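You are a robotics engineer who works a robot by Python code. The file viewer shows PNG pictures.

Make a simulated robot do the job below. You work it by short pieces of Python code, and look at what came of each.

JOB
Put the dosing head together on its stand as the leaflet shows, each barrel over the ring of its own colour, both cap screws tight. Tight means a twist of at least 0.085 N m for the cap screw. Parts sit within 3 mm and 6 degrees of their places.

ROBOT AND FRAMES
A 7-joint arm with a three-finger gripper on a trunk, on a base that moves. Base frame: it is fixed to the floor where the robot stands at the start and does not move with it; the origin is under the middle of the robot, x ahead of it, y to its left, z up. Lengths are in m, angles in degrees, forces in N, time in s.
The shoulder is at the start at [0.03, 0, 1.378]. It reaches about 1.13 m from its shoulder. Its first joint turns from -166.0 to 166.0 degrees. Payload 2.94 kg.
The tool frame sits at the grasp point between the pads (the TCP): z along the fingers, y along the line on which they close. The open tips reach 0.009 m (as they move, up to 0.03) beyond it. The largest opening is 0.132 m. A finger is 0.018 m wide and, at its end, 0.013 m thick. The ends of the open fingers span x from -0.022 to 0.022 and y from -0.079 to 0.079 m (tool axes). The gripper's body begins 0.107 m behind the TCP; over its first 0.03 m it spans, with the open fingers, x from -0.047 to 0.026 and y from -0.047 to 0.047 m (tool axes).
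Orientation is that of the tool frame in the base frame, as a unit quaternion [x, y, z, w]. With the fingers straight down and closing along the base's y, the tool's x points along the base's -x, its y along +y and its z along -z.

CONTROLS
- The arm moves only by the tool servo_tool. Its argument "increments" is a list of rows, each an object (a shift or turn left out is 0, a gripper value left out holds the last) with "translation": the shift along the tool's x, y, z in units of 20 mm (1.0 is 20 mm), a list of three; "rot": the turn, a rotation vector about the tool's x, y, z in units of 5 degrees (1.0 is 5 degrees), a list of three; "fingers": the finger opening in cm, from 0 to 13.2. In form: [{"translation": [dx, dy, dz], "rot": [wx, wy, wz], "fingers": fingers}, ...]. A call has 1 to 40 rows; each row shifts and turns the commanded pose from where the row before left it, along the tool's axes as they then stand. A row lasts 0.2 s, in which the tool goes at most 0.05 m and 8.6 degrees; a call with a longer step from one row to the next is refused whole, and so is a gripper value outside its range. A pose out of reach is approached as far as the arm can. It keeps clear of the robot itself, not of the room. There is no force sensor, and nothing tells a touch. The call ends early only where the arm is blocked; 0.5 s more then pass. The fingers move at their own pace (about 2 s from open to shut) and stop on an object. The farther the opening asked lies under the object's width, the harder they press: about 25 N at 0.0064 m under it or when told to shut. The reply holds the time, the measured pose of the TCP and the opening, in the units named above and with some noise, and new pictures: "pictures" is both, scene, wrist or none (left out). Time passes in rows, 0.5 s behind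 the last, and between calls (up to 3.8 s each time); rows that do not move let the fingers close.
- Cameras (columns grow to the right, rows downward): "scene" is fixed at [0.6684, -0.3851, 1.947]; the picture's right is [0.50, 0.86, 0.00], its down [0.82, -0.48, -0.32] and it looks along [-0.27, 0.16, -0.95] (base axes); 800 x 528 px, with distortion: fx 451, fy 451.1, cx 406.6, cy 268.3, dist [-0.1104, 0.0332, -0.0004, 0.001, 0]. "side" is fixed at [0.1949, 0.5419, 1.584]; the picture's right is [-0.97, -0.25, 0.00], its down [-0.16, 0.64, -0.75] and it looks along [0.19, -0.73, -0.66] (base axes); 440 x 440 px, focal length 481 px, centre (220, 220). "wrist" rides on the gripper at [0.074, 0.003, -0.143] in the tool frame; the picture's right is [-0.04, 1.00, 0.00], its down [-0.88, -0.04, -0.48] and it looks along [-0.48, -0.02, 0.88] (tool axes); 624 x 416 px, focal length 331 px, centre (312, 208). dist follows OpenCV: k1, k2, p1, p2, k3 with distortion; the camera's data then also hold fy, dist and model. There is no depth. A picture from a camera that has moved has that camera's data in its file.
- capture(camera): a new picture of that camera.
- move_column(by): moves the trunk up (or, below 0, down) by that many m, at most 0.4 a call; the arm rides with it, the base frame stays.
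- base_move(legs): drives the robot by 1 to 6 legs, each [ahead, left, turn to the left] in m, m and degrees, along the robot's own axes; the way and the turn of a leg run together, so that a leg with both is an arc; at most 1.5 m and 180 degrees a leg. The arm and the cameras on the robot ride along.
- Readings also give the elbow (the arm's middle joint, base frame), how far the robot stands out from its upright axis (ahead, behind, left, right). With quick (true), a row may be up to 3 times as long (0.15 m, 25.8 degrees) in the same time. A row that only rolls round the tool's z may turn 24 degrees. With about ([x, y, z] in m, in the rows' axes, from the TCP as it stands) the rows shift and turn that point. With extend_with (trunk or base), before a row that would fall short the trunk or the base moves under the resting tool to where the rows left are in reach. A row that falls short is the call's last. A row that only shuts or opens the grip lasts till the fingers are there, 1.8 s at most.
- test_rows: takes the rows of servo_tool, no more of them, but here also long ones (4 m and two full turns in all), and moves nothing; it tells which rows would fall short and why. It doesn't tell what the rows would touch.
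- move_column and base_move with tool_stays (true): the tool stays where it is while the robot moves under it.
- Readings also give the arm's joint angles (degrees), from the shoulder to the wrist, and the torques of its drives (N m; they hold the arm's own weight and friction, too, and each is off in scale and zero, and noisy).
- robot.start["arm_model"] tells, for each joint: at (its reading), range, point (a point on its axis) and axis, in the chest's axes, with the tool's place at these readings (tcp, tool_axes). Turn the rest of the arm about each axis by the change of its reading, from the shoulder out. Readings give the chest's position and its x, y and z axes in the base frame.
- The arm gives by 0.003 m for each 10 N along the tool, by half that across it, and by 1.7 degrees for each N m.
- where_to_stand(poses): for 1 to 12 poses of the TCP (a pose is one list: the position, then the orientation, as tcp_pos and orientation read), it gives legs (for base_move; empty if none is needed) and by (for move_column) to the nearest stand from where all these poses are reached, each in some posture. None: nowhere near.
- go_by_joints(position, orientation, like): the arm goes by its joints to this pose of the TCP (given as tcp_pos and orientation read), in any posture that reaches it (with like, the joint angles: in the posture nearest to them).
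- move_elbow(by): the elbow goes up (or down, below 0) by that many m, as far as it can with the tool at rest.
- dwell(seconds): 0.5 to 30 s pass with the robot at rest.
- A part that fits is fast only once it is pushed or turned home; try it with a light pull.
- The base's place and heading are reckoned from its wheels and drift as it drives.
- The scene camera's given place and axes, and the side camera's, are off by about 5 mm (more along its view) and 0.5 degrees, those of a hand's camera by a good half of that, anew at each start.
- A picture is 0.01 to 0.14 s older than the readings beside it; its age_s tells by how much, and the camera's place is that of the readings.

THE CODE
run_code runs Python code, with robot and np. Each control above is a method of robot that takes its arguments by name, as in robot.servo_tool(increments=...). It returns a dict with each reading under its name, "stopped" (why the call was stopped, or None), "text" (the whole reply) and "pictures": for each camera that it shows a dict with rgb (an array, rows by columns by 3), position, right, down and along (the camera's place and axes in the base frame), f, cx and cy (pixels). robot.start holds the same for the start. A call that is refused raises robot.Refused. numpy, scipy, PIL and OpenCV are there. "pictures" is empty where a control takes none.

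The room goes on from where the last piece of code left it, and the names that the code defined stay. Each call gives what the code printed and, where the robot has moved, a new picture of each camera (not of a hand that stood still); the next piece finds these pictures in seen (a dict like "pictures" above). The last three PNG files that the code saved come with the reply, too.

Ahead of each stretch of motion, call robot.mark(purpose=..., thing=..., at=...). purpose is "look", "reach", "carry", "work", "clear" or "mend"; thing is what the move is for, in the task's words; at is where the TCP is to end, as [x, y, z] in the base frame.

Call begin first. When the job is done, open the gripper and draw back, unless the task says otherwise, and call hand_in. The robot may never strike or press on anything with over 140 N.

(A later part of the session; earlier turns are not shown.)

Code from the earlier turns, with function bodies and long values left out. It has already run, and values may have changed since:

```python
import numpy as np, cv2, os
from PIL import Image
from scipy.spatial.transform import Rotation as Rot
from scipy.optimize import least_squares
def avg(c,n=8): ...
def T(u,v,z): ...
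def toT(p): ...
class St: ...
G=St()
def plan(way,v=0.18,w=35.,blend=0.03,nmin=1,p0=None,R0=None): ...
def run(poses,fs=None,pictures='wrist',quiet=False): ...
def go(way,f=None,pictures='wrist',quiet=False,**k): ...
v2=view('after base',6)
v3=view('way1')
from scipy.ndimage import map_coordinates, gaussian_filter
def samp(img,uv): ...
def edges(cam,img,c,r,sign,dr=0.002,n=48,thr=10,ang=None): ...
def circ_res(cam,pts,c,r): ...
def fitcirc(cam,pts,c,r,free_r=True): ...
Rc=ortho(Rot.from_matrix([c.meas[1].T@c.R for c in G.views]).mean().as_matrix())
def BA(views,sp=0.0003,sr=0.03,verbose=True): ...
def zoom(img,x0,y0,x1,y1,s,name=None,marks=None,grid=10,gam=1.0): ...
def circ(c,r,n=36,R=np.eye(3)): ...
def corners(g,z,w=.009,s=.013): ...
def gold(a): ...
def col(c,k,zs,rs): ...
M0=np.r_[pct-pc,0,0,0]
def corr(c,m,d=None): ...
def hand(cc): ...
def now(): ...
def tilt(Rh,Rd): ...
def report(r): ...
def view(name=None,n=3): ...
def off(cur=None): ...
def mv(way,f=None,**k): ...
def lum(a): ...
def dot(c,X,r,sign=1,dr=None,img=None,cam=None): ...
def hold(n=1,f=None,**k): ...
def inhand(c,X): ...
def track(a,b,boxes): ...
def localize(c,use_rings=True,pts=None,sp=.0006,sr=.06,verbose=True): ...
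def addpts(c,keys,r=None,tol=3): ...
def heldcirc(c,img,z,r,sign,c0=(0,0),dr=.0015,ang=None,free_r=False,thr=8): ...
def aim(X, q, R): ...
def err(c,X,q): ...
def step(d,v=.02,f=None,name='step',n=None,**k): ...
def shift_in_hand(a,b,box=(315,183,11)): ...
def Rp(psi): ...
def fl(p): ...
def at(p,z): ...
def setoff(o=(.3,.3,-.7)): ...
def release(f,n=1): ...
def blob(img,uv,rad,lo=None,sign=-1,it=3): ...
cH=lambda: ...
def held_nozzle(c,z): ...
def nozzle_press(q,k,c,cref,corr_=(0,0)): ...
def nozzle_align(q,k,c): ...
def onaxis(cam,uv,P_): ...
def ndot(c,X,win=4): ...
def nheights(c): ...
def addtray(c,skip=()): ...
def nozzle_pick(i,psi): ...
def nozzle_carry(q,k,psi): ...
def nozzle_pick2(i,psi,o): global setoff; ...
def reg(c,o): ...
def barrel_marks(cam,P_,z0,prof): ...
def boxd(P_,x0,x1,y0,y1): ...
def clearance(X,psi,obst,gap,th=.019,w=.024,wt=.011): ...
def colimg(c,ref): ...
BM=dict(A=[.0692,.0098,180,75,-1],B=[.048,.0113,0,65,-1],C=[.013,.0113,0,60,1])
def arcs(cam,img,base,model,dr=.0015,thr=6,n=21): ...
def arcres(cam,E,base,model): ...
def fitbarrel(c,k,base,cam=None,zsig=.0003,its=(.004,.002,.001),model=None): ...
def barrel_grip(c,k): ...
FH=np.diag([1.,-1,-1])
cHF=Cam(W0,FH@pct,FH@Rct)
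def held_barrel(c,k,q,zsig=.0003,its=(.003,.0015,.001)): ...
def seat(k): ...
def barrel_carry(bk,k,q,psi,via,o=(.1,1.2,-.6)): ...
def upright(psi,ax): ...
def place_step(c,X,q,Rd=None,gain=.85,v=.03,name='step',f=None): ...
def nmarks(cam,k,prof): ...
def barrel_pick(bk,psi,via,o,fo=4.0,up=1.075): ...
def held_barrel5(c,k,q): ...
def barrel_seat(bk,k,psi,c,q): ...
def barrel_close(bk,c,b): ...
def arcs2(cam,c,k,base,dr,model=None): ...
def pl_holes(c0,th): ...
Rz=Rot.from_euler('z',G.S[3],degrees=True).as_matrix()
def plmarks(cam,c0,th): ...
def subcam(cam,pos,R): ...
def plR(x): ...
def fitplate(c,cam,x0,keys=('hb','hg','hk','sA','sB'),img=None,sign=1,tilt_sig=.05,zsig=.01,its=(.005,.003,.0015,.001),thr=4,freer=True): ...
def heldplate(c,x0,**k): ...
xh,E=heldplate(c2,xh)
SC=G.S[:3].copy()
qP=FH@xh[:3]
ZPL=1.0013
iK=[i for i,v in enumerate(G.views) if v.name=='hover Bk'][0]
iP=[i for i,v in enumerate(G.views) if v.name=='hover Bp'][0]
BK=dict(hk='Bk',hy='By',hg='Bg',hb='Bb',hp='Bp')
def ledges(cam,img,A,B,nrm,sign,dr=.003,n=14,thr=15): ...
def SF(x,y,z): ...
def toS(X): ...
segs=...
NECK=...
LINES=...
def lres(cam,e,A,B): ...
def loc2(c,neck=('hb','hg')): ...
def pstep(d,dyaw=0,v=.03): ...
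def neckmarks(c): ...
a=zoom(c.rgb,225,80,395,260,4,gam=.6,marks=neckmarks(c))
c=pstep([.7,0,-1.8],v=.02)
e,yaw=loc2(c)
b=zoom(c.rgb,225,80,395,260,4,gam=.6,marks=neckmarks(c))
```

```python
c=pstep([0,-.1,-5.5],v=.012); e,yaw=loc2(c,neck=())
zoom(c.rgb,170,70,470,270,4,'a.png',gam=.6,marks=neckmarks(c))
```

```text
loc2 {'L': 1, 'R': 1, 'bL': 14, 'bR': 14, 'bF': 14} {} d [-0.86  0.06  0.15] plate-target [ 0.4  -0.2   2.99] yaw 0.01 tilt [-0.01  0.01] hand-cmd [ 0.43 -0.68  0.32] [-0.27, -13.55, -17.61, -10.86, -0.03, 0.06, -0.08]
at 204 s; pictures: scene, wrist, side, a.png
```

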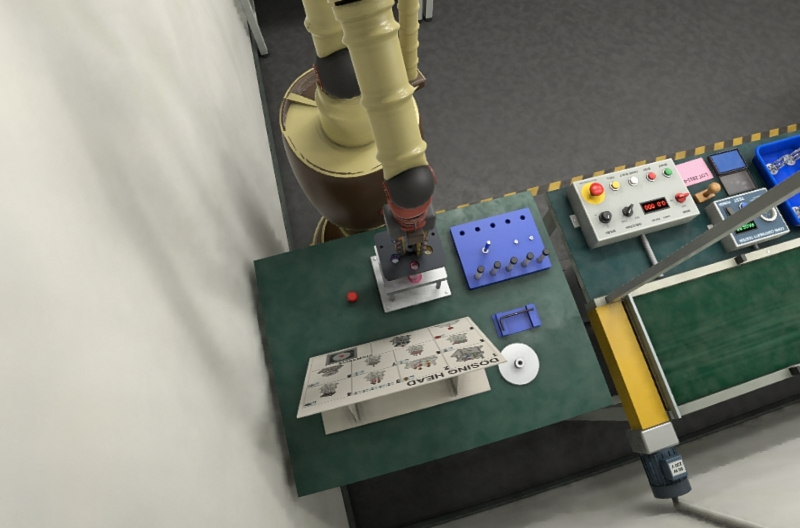

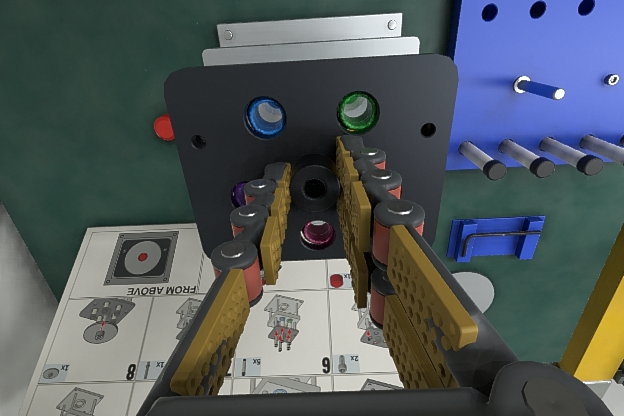

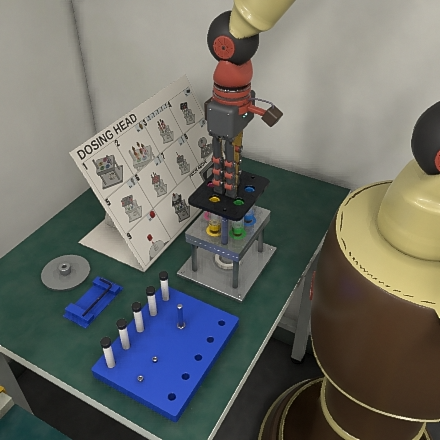

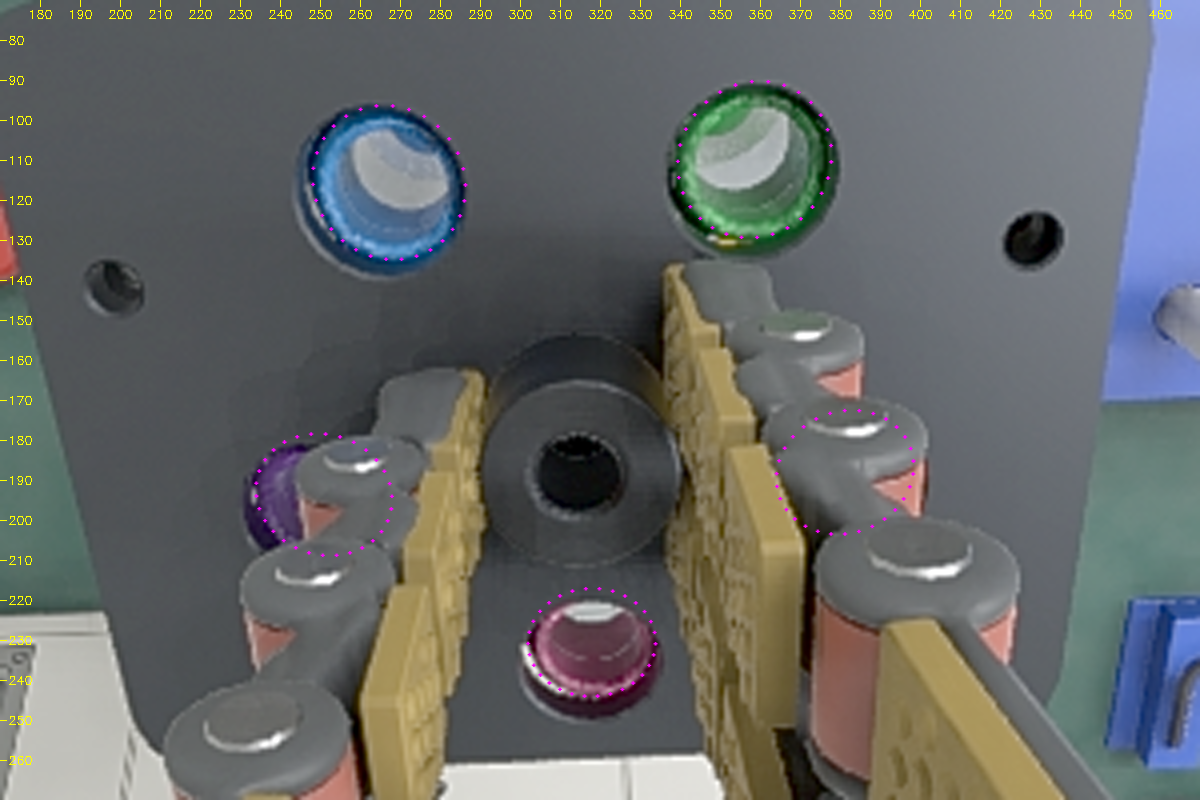

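```python
c=pstep([-.1,0,-4.5],v=.012); e,yaw=loc2(c,neck=())
zoom(c.rgb,170,70,470,270,4,'a.png',gam=.6,marks=neckmarks(c))
Image.fromarray(np.hstack([zoom(c.rgb,183,126,215,158,16,gam=.45),zoom(c.rgb,412,114,444,146,16,gam=.45)])).save('b.png')
```

```text
loc2 {'L': 0, 'R': 1, 'bL': 14, 'bR': 14, 'bF': 14} {} d [-1.21  0.31  0.2 ] plate-target [ 0.37 -0.29 -0.47] yaw -0.01 tilt [0.05 0.07] hand-cmd [ 0.46 -0.8   1.35] [0.34, -12.62, -15.51, -9.56, 0.02, 0.2, 0.08]
at 205 s; pictures: scene, wrist, side, a.png, b.png
```

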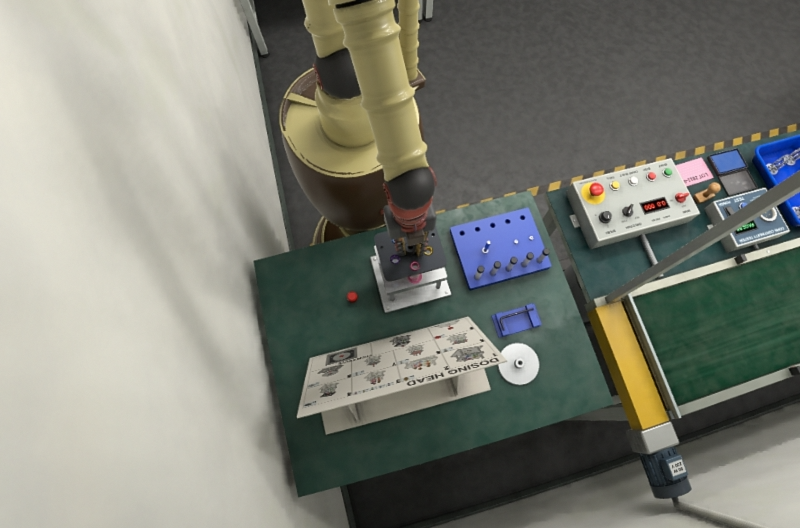

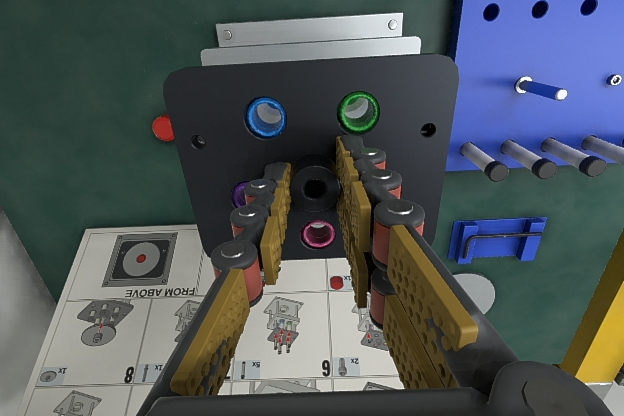

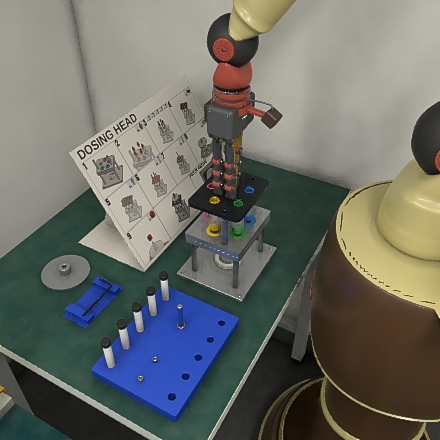

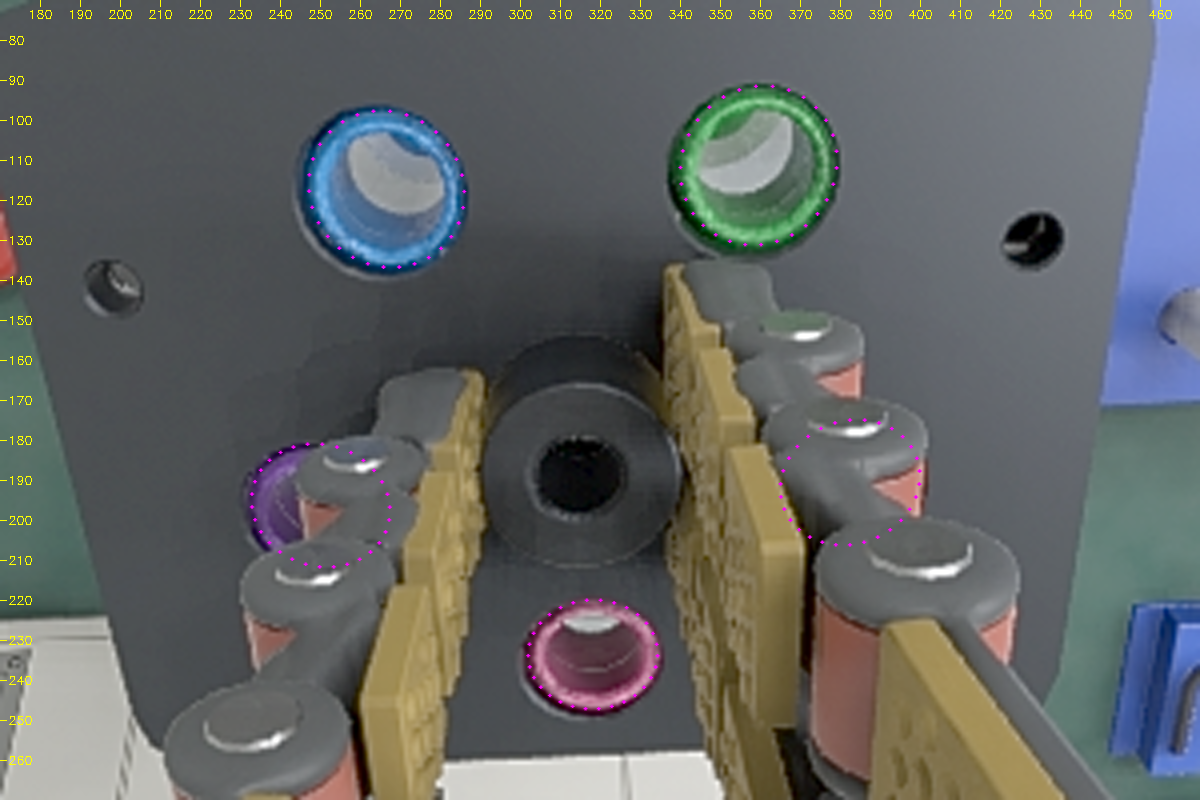

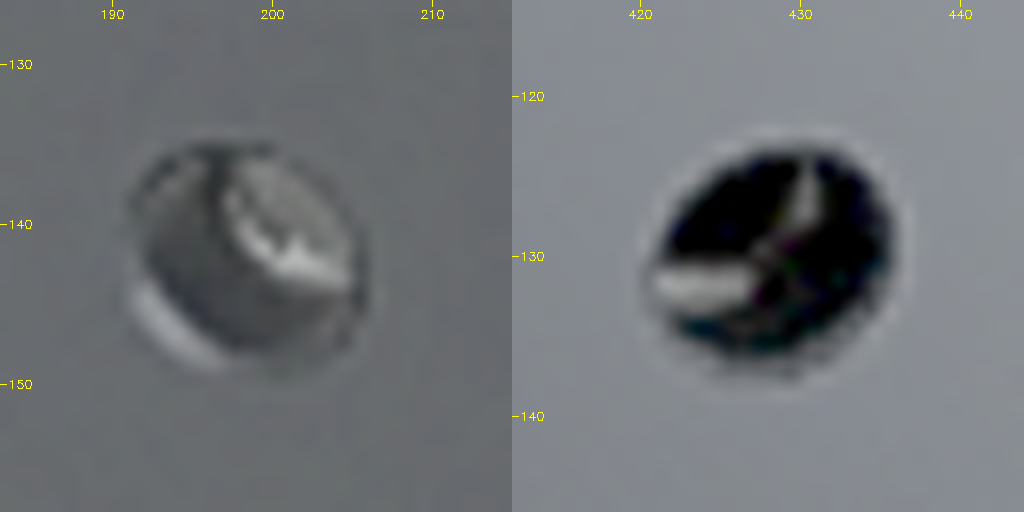

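```python
cPlate=c
for i in (4,5,6,7,19,20):
    v=G.views[i]
    for k in('s0','s1'):
        X=G.L[k].copy()
        e=edges(v.cc,v.f32[...,0],X,.0045,-1,.0015,n=30,thr=40)
        if len(e)>15: a=fitcirc(v.cc,e,X,.0045); print(i,k,toT(a[0]),round(a[1],5),round(a[2],2))
v=G.views[20]
def smarks(cam,X,r=.005,h=.006): return [cam.proj(circ(X,r,24)),cam.proj(circ(X-[0,0,h],r,24))]
a=zoom(v.rgb,440,250,480,285,16,gam=.8); b=zoom(v.rgb,440,250,480,285,16,gam=.8,marks=smarks(v.cc,G.L['s0'],.0045,.005))
v=G.views[40]; u0=v.cc.proj(G.L['s0']).astype(int);u1=v.cc.proj(G.L['s1']).astype(int); print(u0,u1)
v=G.views[39]; u1=v.cc.proj(G.L['s1']).astype(int);u0=v.cc.proj(G.L['s0']).astype(int)
c_=zoom(v.rgb,u0[0]-20,u0[1]-17,u0[0]+20,u0[1]+18,16,gam=.8); d=zoom(v.rgb,u1[0]-20,u1[1]-17,u1[0]+20,u1[1]+18,16,gam=.8)
Image.fromarray(np.vstack([np.hstack([a,b]),np.hstack([c_,d])])).save('a.png')
vk=[v for v in G.views if v.name=='Bb at'][0]; vk2=G.views[iP-6]
print(vk2.name)
a=zoom(G.views[18].rgb,470,215,615,290,9,gam=.7); b=zoom(G.views[44].rgb,100,270,245,365,9,gam=.7)
Image.fromarray(np.vstack([a,b])).save('b.png')
zoom(vk.rgb,500,250,624,400,7,'c.png',gam=.7)
```

```text
4 s0 [0.3865 0.2031 0.8249] 0.00474 0.11
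4 s1 [0.3861 0.2469 0.8251] 0.00475 0.17
5 s0 [0.3865 0.2031 0.8249] 0.00477 0.14
5 s1 [0.3862 0.247  0.8251] 0.00476 0.13
6 s0 [0.3865 0.2032 0.8249] 0.00472 0.14
6 s1 [0.3862 0.2471 0.8251] 0.00478 0.14
7 s0 [0.3864 0.2032 0.8249] 0.00475 0.08
7 s1 [0.3861 0.2471 0.8251] 0.00475 0.13
19 s0 [0.3865 0.203  0.8249] 0.00476 0.13
19 s1 [0.3861 0.247  0.8251] 0.00479 0.1
20 s0 [0.3866 0.203  0.8249] 0.00477 0.12
20 s1 [0.3863 0.2471 0.8251] 0.00472 0.15
[216 253] [286 270]
step
at 205 s; pictures: a.png, b.png, c.png
```

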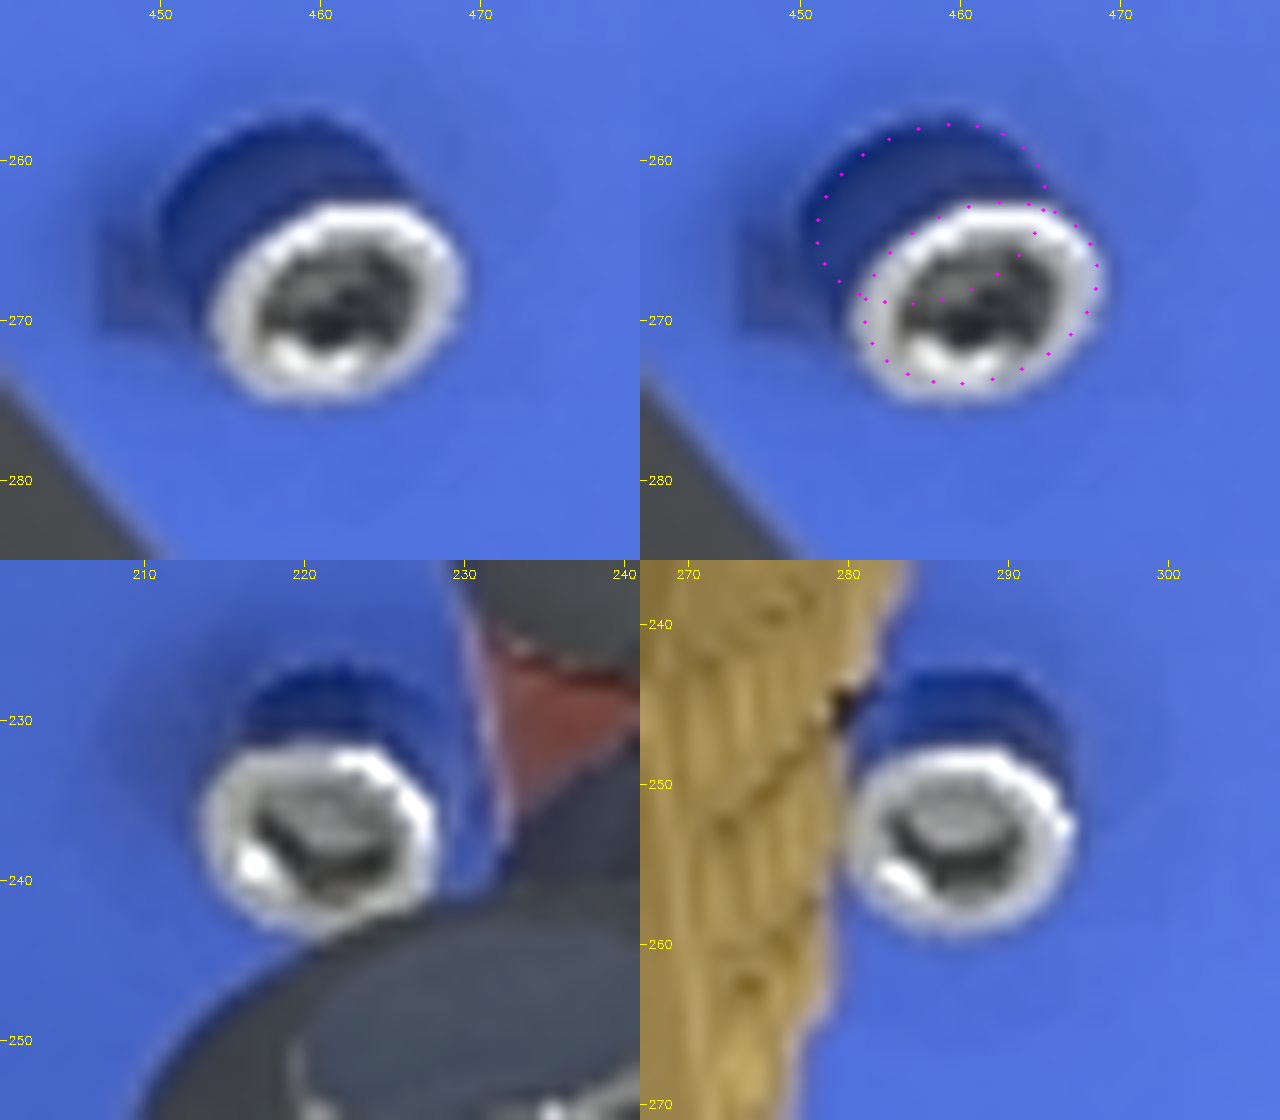

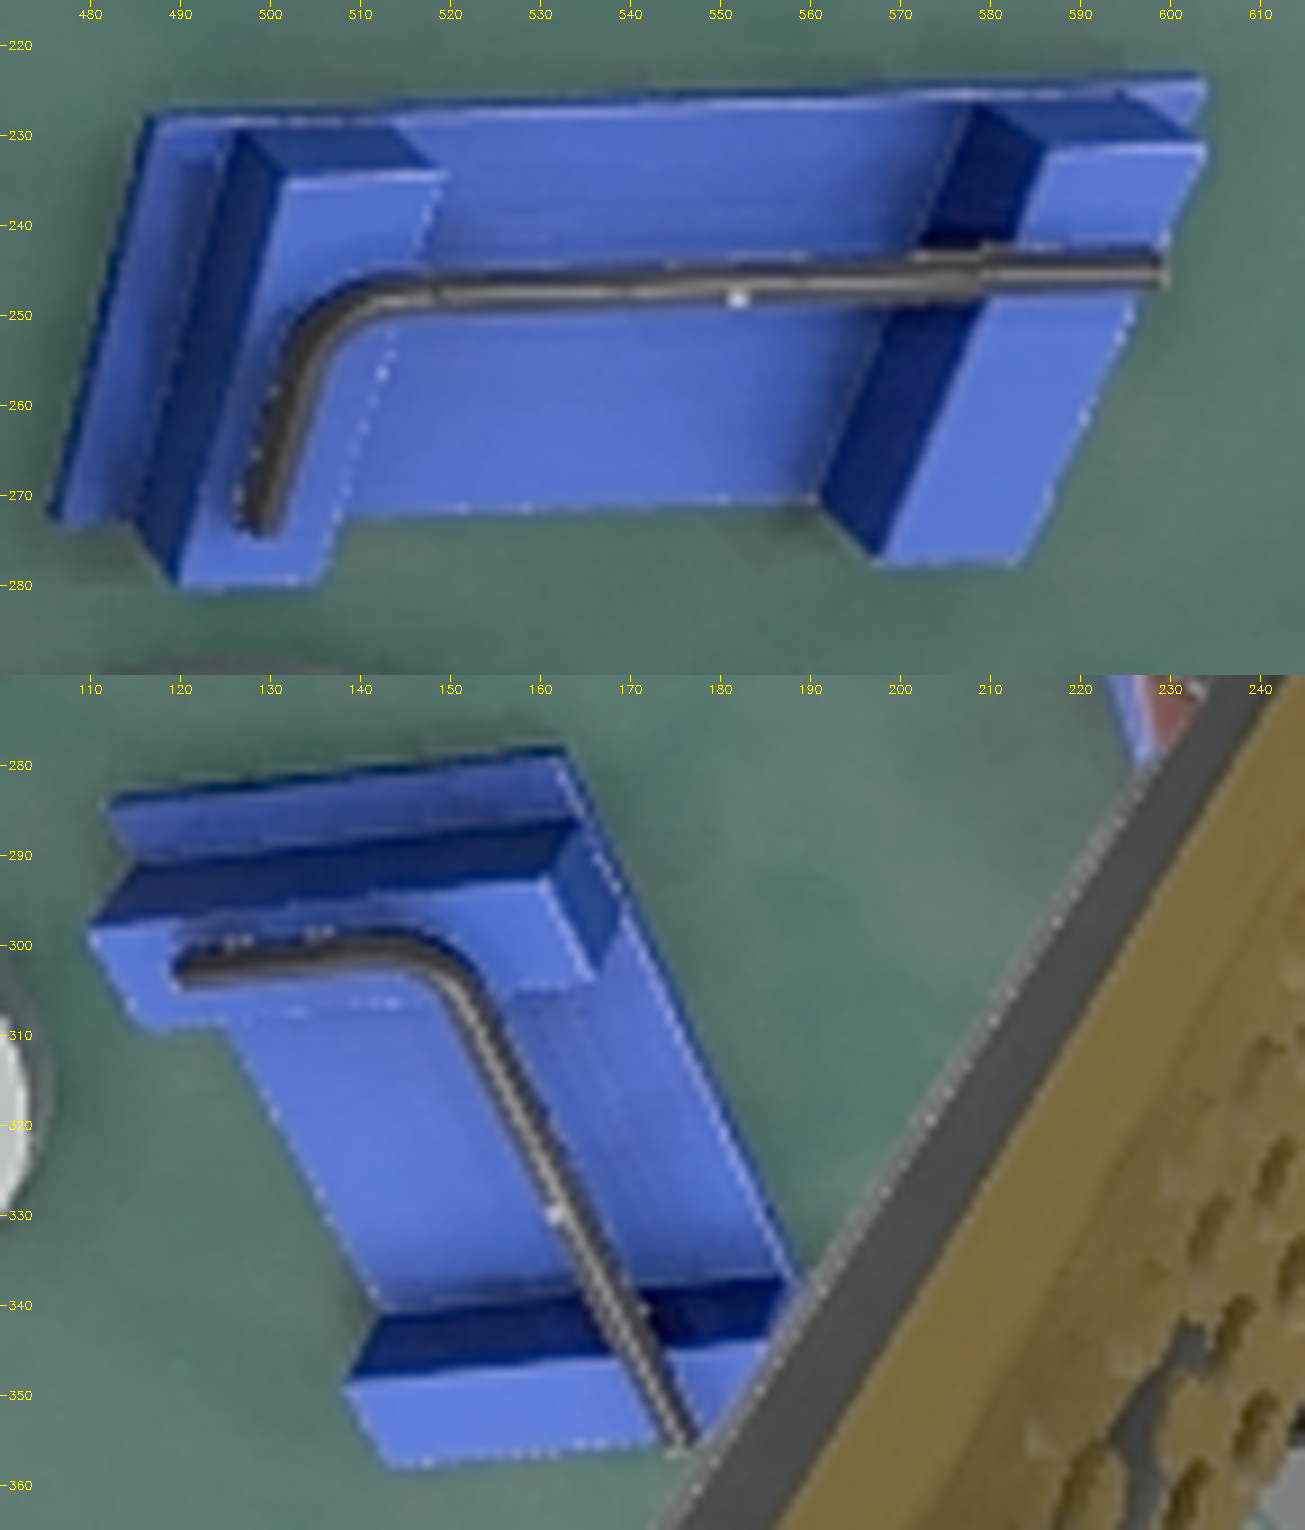

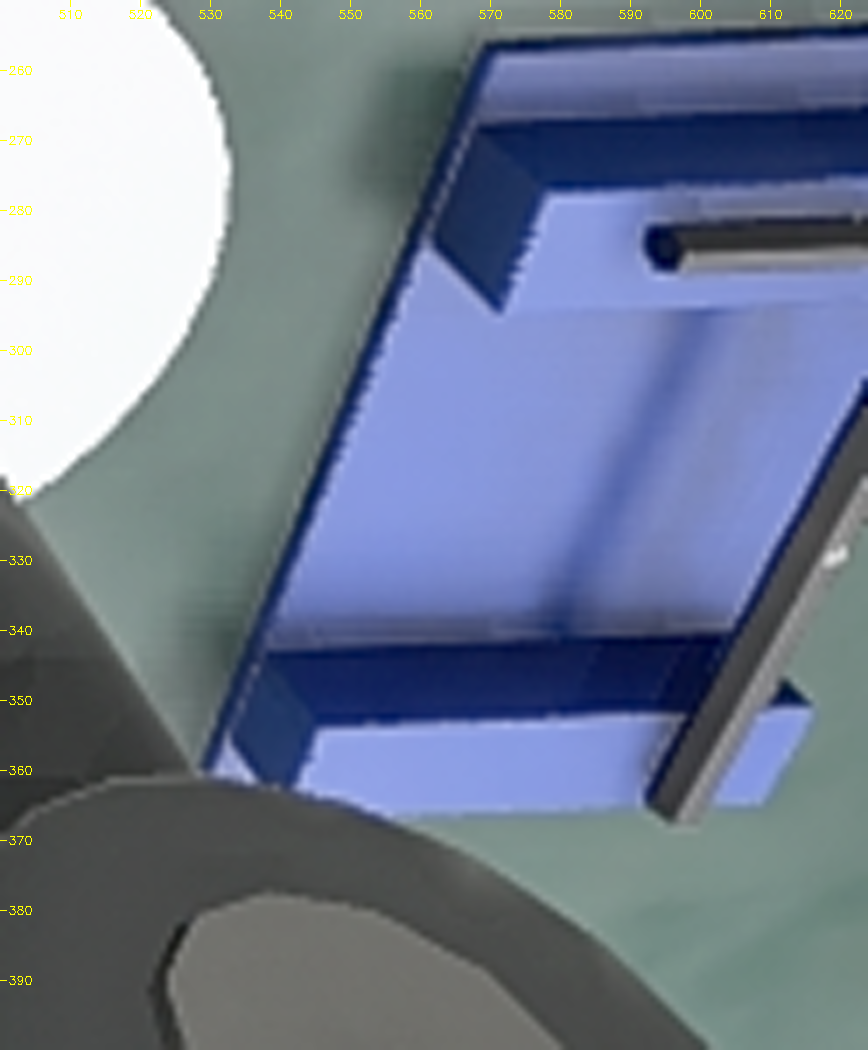

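```python
A=[];B=[]
for v in G.views:
    if len(getattr(v,'rings',{}))>=3 and hasattr(v,'d'):
        Rt=v.R@Rc.T; A.append(np.hstack([np.eye(3)[:2,:2],Rt[:2,:2]])); B.append(v.d[:2])
sol_=np.linalg.lstsq(np.vstack(A),np.concatenate(B),rcond=None)[0]; print(sol_*1e3,np.std(np.vstack(A)@sol_-np.concatenate(B))*1e3)
D0W=np.r_[sol_[:2],0]; M0=M0+np.r_[sol_[2:],0,0,0,0]
def corr(c,m,d=None):
    m=m+M0; Rt=c.R@Rc.T; dd=np.r_[Rt@m[:3]+D0W,Rt@m[3:6]]
    if d is not None: dd=dd+d
    return c.adj(dd)
G.L['s0']=T(.3865,.2031,.825); G.L['s1']=T(.3862,.2471,.825)
robot.mark(purpose='clear',thing='top plate',at=fl(at(G.p,1.07)))
release(3.4)
S_=G.L['s0']; qS=np.array([0,.001,.0253])   # head top in hand
robot.mark(purpose='reach',thing='first cap screw',at=fl(aim(S_,qS,Rp(85))))
setoff((1.5,1.0,-.5)); p=G.p.copy()
ps=plan([(at(p,1.075),None),(T(.39,.06,1.07)+G.op,G.oR@Rp(50)),(at(S_,.98)+G.op,G.oR@Rp(85)),(aim(S_+[0,0,.014],qS,Rp(85))+G.op,None)],v=.2,w=42,blend=.04)
fs=[None]*len(ps); fs[5]=2.0
run(ps,fs); c=view('s0 hover',5)
zoom(c.rgb,270,130,360,260,7,'a.png',gam=.8,marks=smarks(c.cc,S_))
```

```text
[ 1.2141 -0.3481  1.5523 -0.1305] 0.5979030189988832
t=209.2 stop=None hand=[0.3884 0.2031 0.8632] hand-cmd=[-0.6 -0.9 -0.6] rot=[-0.31 -0.04 -0.02] tiltz=[ 0.24 -0.16] read-hand=[-1.5  0.2  0.4] gap=0.0205 q=[-29.5, 17.7, 42.4, 95.9, -0.5, 23.6, -40.2] tau=[0.83, -22.73, -18.55, -7.67, 0.1, 0.0, -0.01]
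at 209 s; pictures: scene, wrist, side, a.png
```

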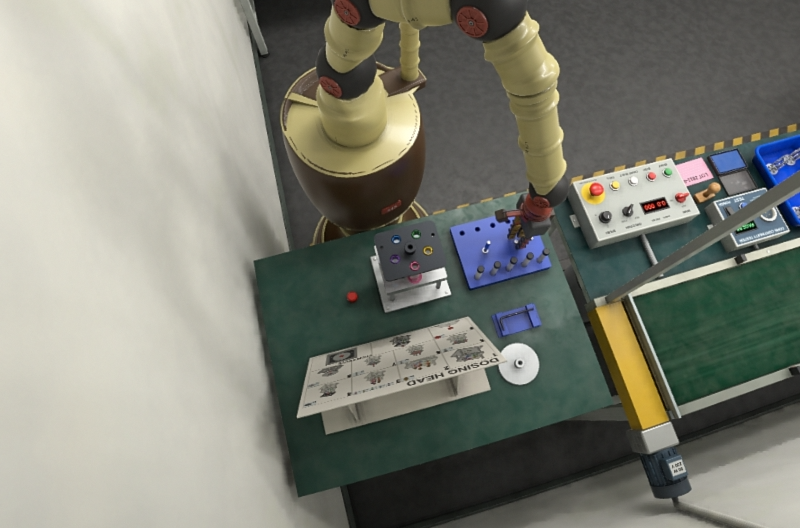

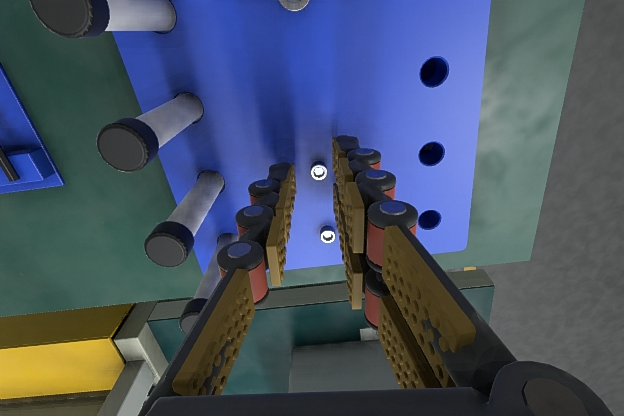

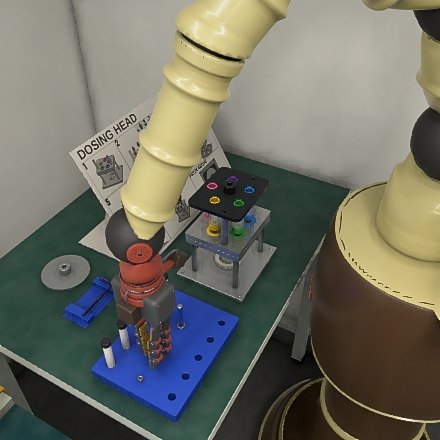

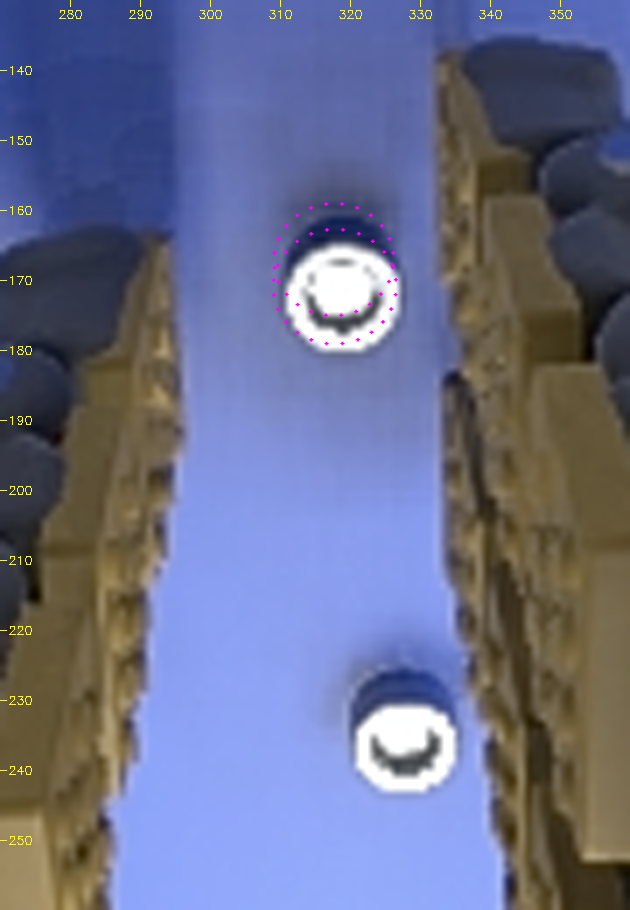

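```python
def fitc(cam,img,X,r,sign,drs=(.002,.001),n=32,thr=20,free_r=True,ang=None):
    X=np.array(X,float); rr=r
    for dr in drs:
        e=edges(cam,img,X,rr,sign,dr,n=n,thr=thr,ang=ang)
        if len(e)<6: return None
        X,rr,md=fitcirc(cam,e,X,rr,free_r); rr=rr if free_r else r
    return X,rr,md,e
for z in (.8195,):
    hs_=[fitc(c.cc,c.f32[...,2],at(G.L[k],z),.0068,1) for k in('n2','n3','n4')]
    for h in hs_: print(toT(h[0]),h[1],h[2])
    span=np.linalg.norm(hs_[0][0]-hs_[2][0]); print('span',span,'-> tray z',c.cc.pos[2]-(c.cc.pos[2]-z)*.088/span)
ss=[fitc(c.cc,c.f32[...,0],G.L[k],.00475,-1) for k in('s0','s1')]
for h in ss: print(toT(h[0]),h[1],h[2])
print(np.linalg.norm(ss[0][0]-ss[1][0]), inhand(c,ss[0][0]))
for i in (19,20,7):
    v=G.views[i]; h=fitc(v.cc,v.f32[...,2],at(G.L['n0'],.8195),.0068,1); print(i,toT(h[0]),h[1],h[2])
```

```text
[0.3211 0.16   0.8195] 0.0071609297410585885 0.26421905277169033
[0.3209 0.2038 0.8195] 0.0071420528946701594 0.13743697325205867
[0.3207 0.2478 0.8195] 0.0070773620755356014 0.18000447764092578
span 0.08776908570814074 -> tray z 0.8190222947537733
[0.3859 0.2042 0.825 ] 0.004640887849278338 0.11708588387714432
[0.3858 0.2483 0.825 ] 0.004652249491599083 0.11758085958080366
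0.0441466231070711 [-0.0009  0.0028  0.0382]
19 [0.3215 0.0707 0.8195] 0.006883707386003543 0.15824237391814971
20 [0.3214 0.0707 0.8195] 0.00692750277882117 0.1801503001928837
7 [0.3216 0.071  0.8195] 0.006864726610577525 0.18494918197829385
at 209 s; pictures: none, as the robot has not moved
```

```python
p,R=hand(c.cc); d=R@np.array([-.0009*.7,.0018*.65,0])+[0,0,-.0132]
go([(G.p+[d[0],d[1],-.004],None),(G.p+d,None)],v=.035,blend=.005); c1=view('s0 at',4)
def trayz(c):
    hs_=[fitc(c.cc,c.f32[...,2],at(G.L[k],.8193),.007,1,drs=(.003,.0015,.001)) for k in('n2','n4')]
    span=np.linalg.norm(hs_[0][0]-hs_[1][0]); zt=c.cc.pos[2]-(c.cc.pos[2]-.8193)*.0879/span
    return hand(c.cc)[0][2]-zt
zt=trayz(c1); print('tray in hand',zt)
def heldscrew(c,z,g=(0,.001),img=None,sign=-1,drs=(.0025,.0012,.001),ang=None):
    h=fitc(cHF,c.f32[...,0] if img is None else img,FH@np.array([g[0],g[1],z]),.0047,sign,drs=drs,ang=ang); print('screw in hand',FH@h[0],round(h[1],5),round(h[2],2),len(h[3])); return FH@h[0],h[3]
qs,e_=heldscrew(c1,zt-.0058)
zoom(c1.rgb,280,140,350,225,9,'a.png',gam=.8,marks=[e_])
```

```text
t=210.3 stop=None hand=[0.3877 0.2037 0.8511] hand-cmd=[-0.1 -1.   0.5] rot=[-0.19 -0.14 -0.08] tiltz=[ 0.34 -0.04] read-hand=[-0.9 -0.5  0.2] gap=0.0199 q=[-29.7, 19.0, 42.9, 95.2, -0.4, 22.5, -40.1] tau=[0.27, -23.45, -17.56, -6.59, 0.11, 0.03, 0.0]
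tray in hand 0.03156594873507268
screw in hand [-0.0002  0.0019  0.0258] 0.00459 0.16 32
at 210 s; pictures: scene, wrist, side, a.png
```

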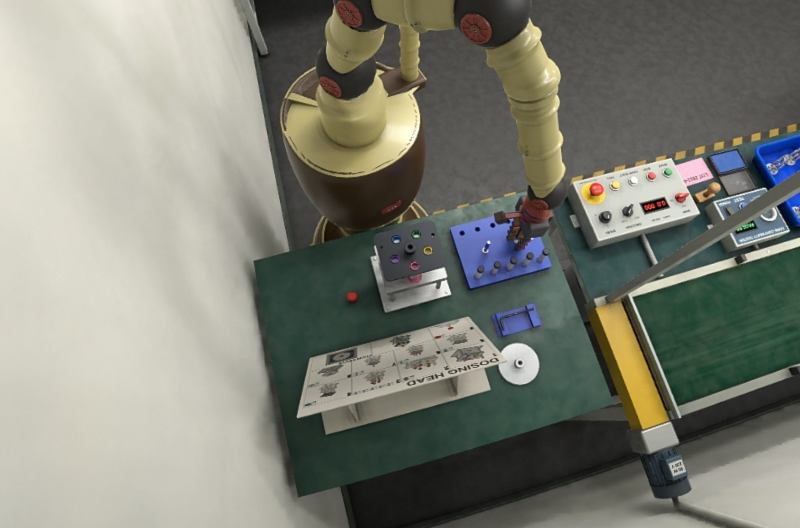

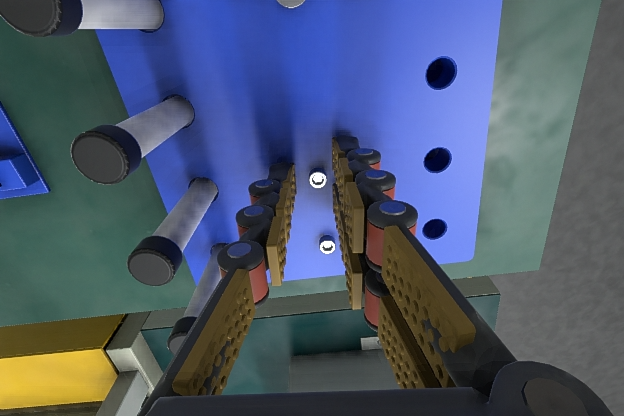

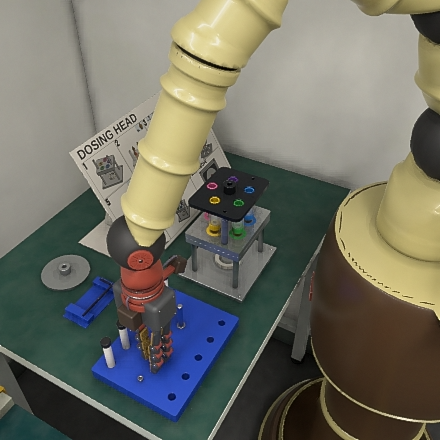

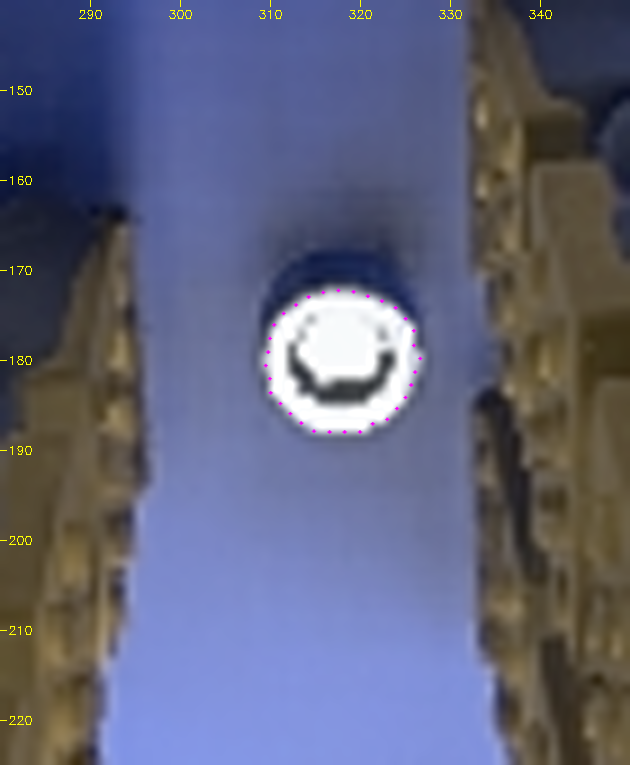

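```python
d=G.R@np.array([0,.0004,0])+[0,0,-.0008]
r=run([(G.p+d,G.R),(G.p+d,G.R)],[None,0.0]); c2=view('s0 grip',4)
zt=trayz(c2); print('tray in hand',zt)
zoom(c2.rgb,280,140,350,225,10,'a.png',gam=.8)
qs,e_=heldscrew(c2,zt-.0058)
```

```text
t=211.4 stop=None hand=[0.3888 0.2045 0.8499] hand-cmd=[ 1.3 -0.3  0.1] rot=[-0.29 -0.11  0.03] tiltz=[ 0.31 -0.14] read-hand=[-2.4 -0.1 -0.5] gap=0.0076 q=[-29.7, 19.2, 42.9, 95.1, -0.4, 22.6, -40.2] tau=[0.11, -23.41, -17.55, -6.59, -0.1, -0.08, 0.0]
tray in hand 0.030449507920326524
screw in hand [-0.0009  0.0009  0.0246] 0.00452 0.23 30
at 211 s; pictures: scene, wrist, side, a.png
```

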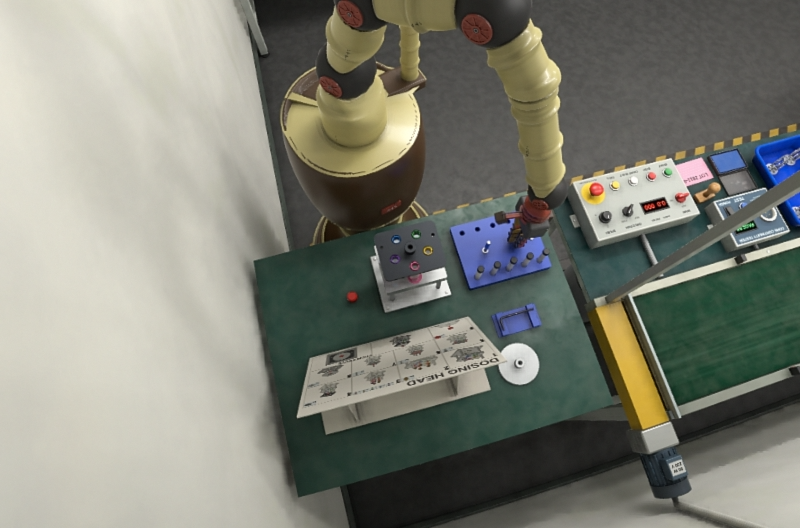

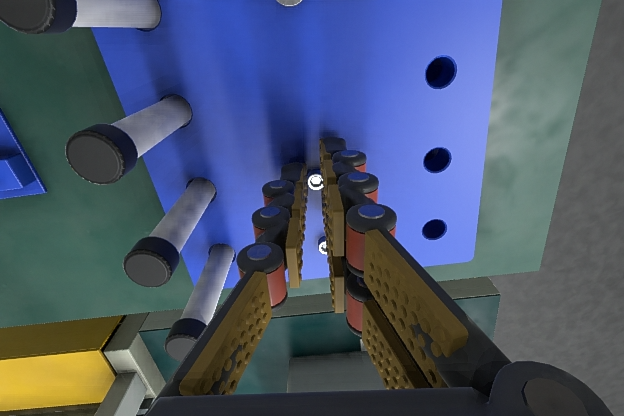

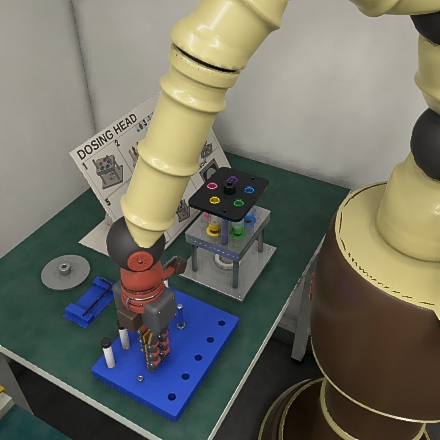

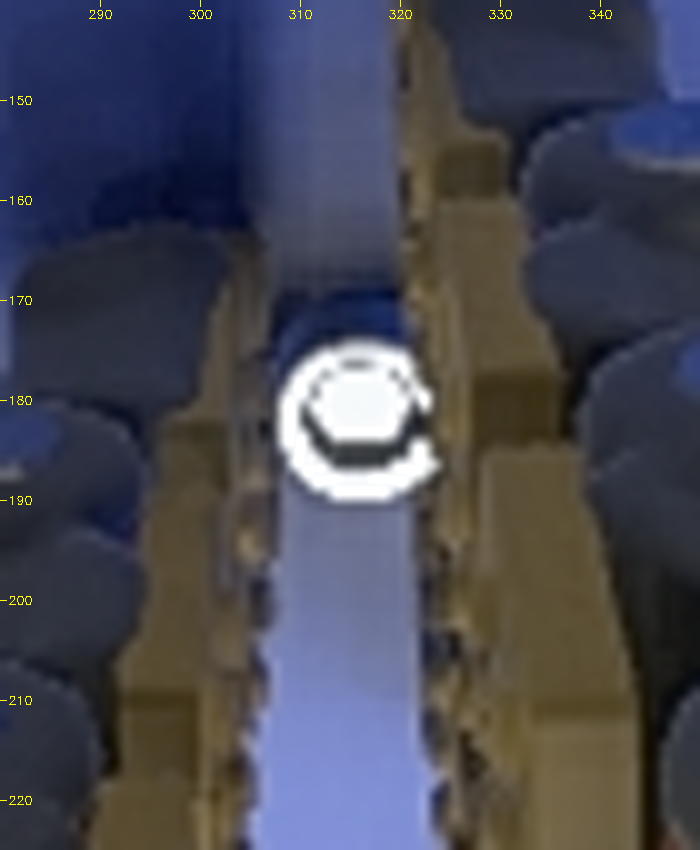

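```python
SA=SF(-.022,-.06,1.0012); SB=SF(-.022,.06,1.0012)
robot.mark(purpose='carry',thing='first cap screw',at=fl(SB+[0,0,.04]))
go([(G.p+[0,0,.04],None)],v=.05); c3=view('s0 out',5)
Sx=avg('scene',3);Dx=avg('side',3)
Image.fromarray(np.hstack([zoom(c3.rgb,285,135,345,205,12,gam=.7),zoom(Dx['rgb'],130,315,190,385,12,gam=.8)])).save('a.png')
heldscrew(c3,qs[2]);
```

```text
t=212.9 stop=None hand=[0.3873 0.202  0.8904] hand-cmd=[-0.2 -2.8  0.6] rot=[-0.35 -0.07  0.01] tiltz=[ 0.27 -0.2 ] read-hand=[-0.8  0.9 -0.6] gap=0.0056 q=[-29.6, 15.1, 41.2, 97.3, -0.4, 26.1, -40.2] tau=[0.5, -22.32, -18.79, -8.0, 0.09, 0.22, -0.08]
screw in hand [-0.0006  0.0014  0.0246] 0.00443 0.28 29
at 213 s; pictures: scene, wrist, side, a.png
```

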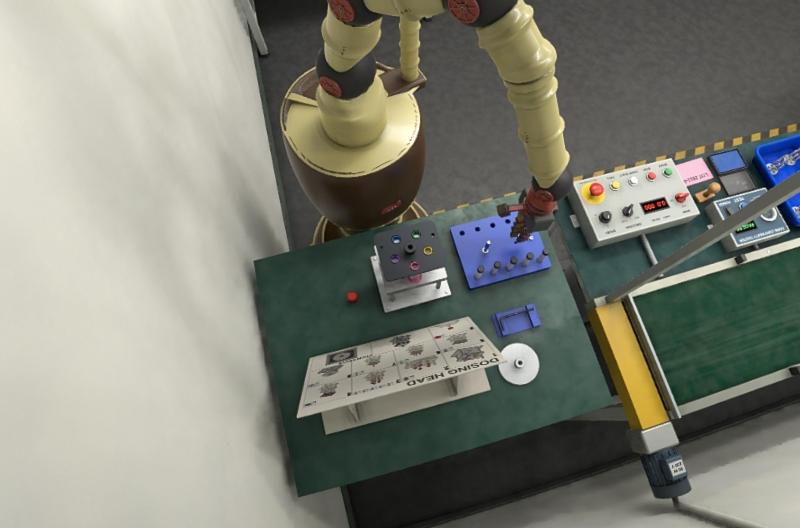

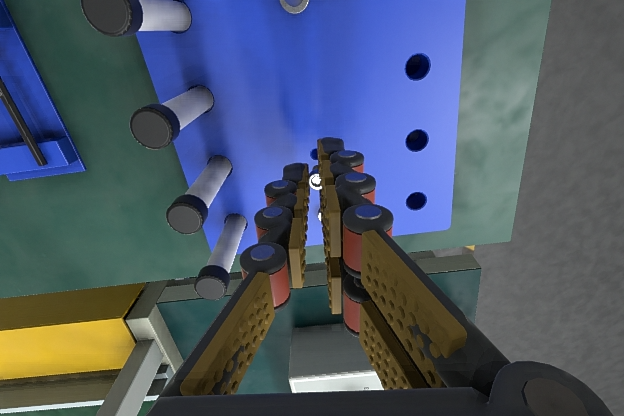

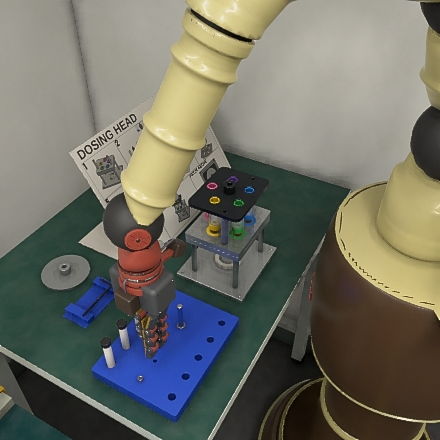

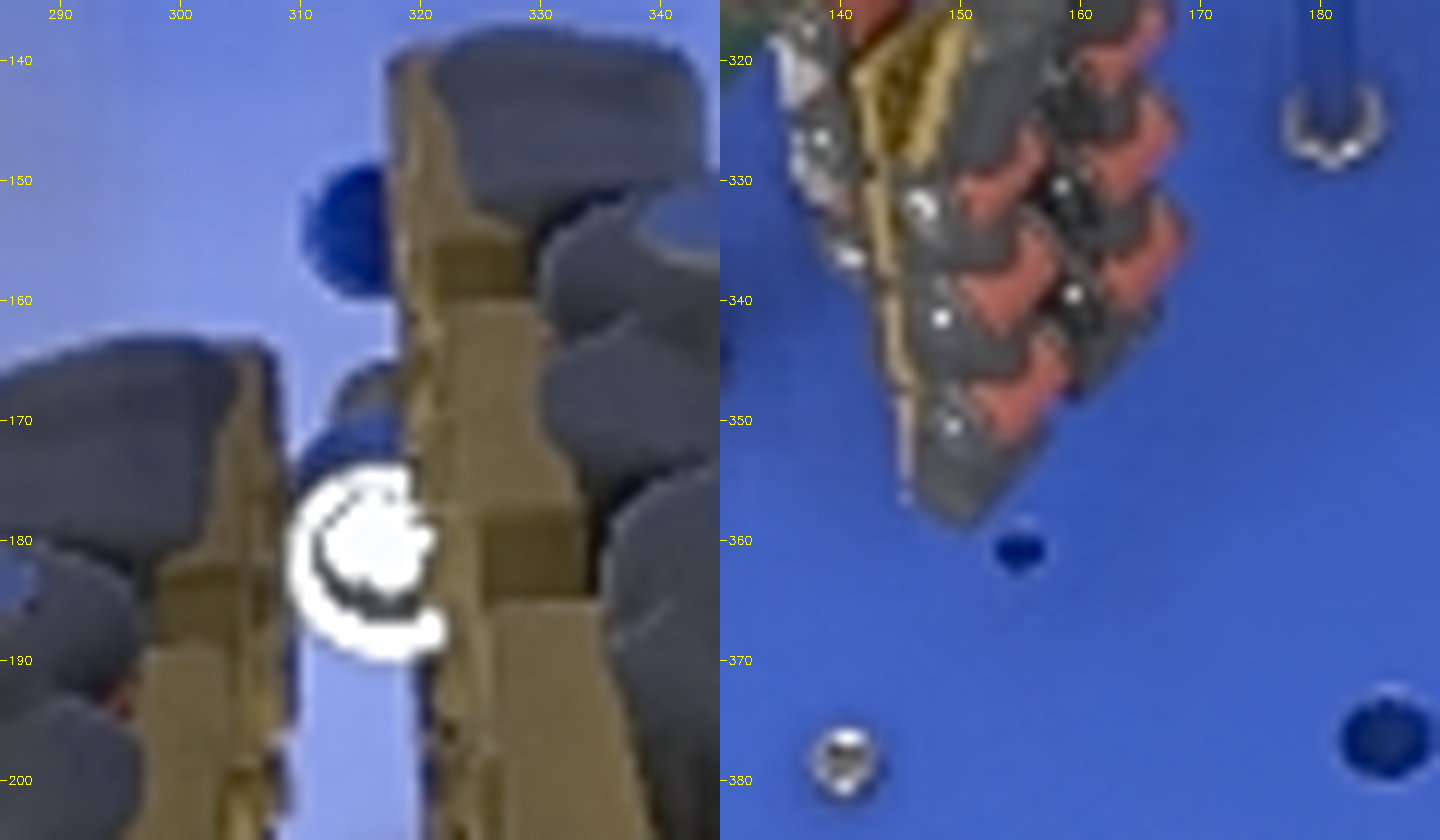

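```python
for i in range(2):
    r=robot.dwell(seconds=.6); G.last=r; print(r['finger_gap'])
c4=view('s0 out2',5)
Image.fromarray(np.hstack([zoom(v.rgb,295,145,335,200,14,gam=.7) for v in(c2,c3,c4)])).save('a.png')
```

```text
0.0056
0.0056
at 214 s; pictures: scene, wrist, side, a.png
```

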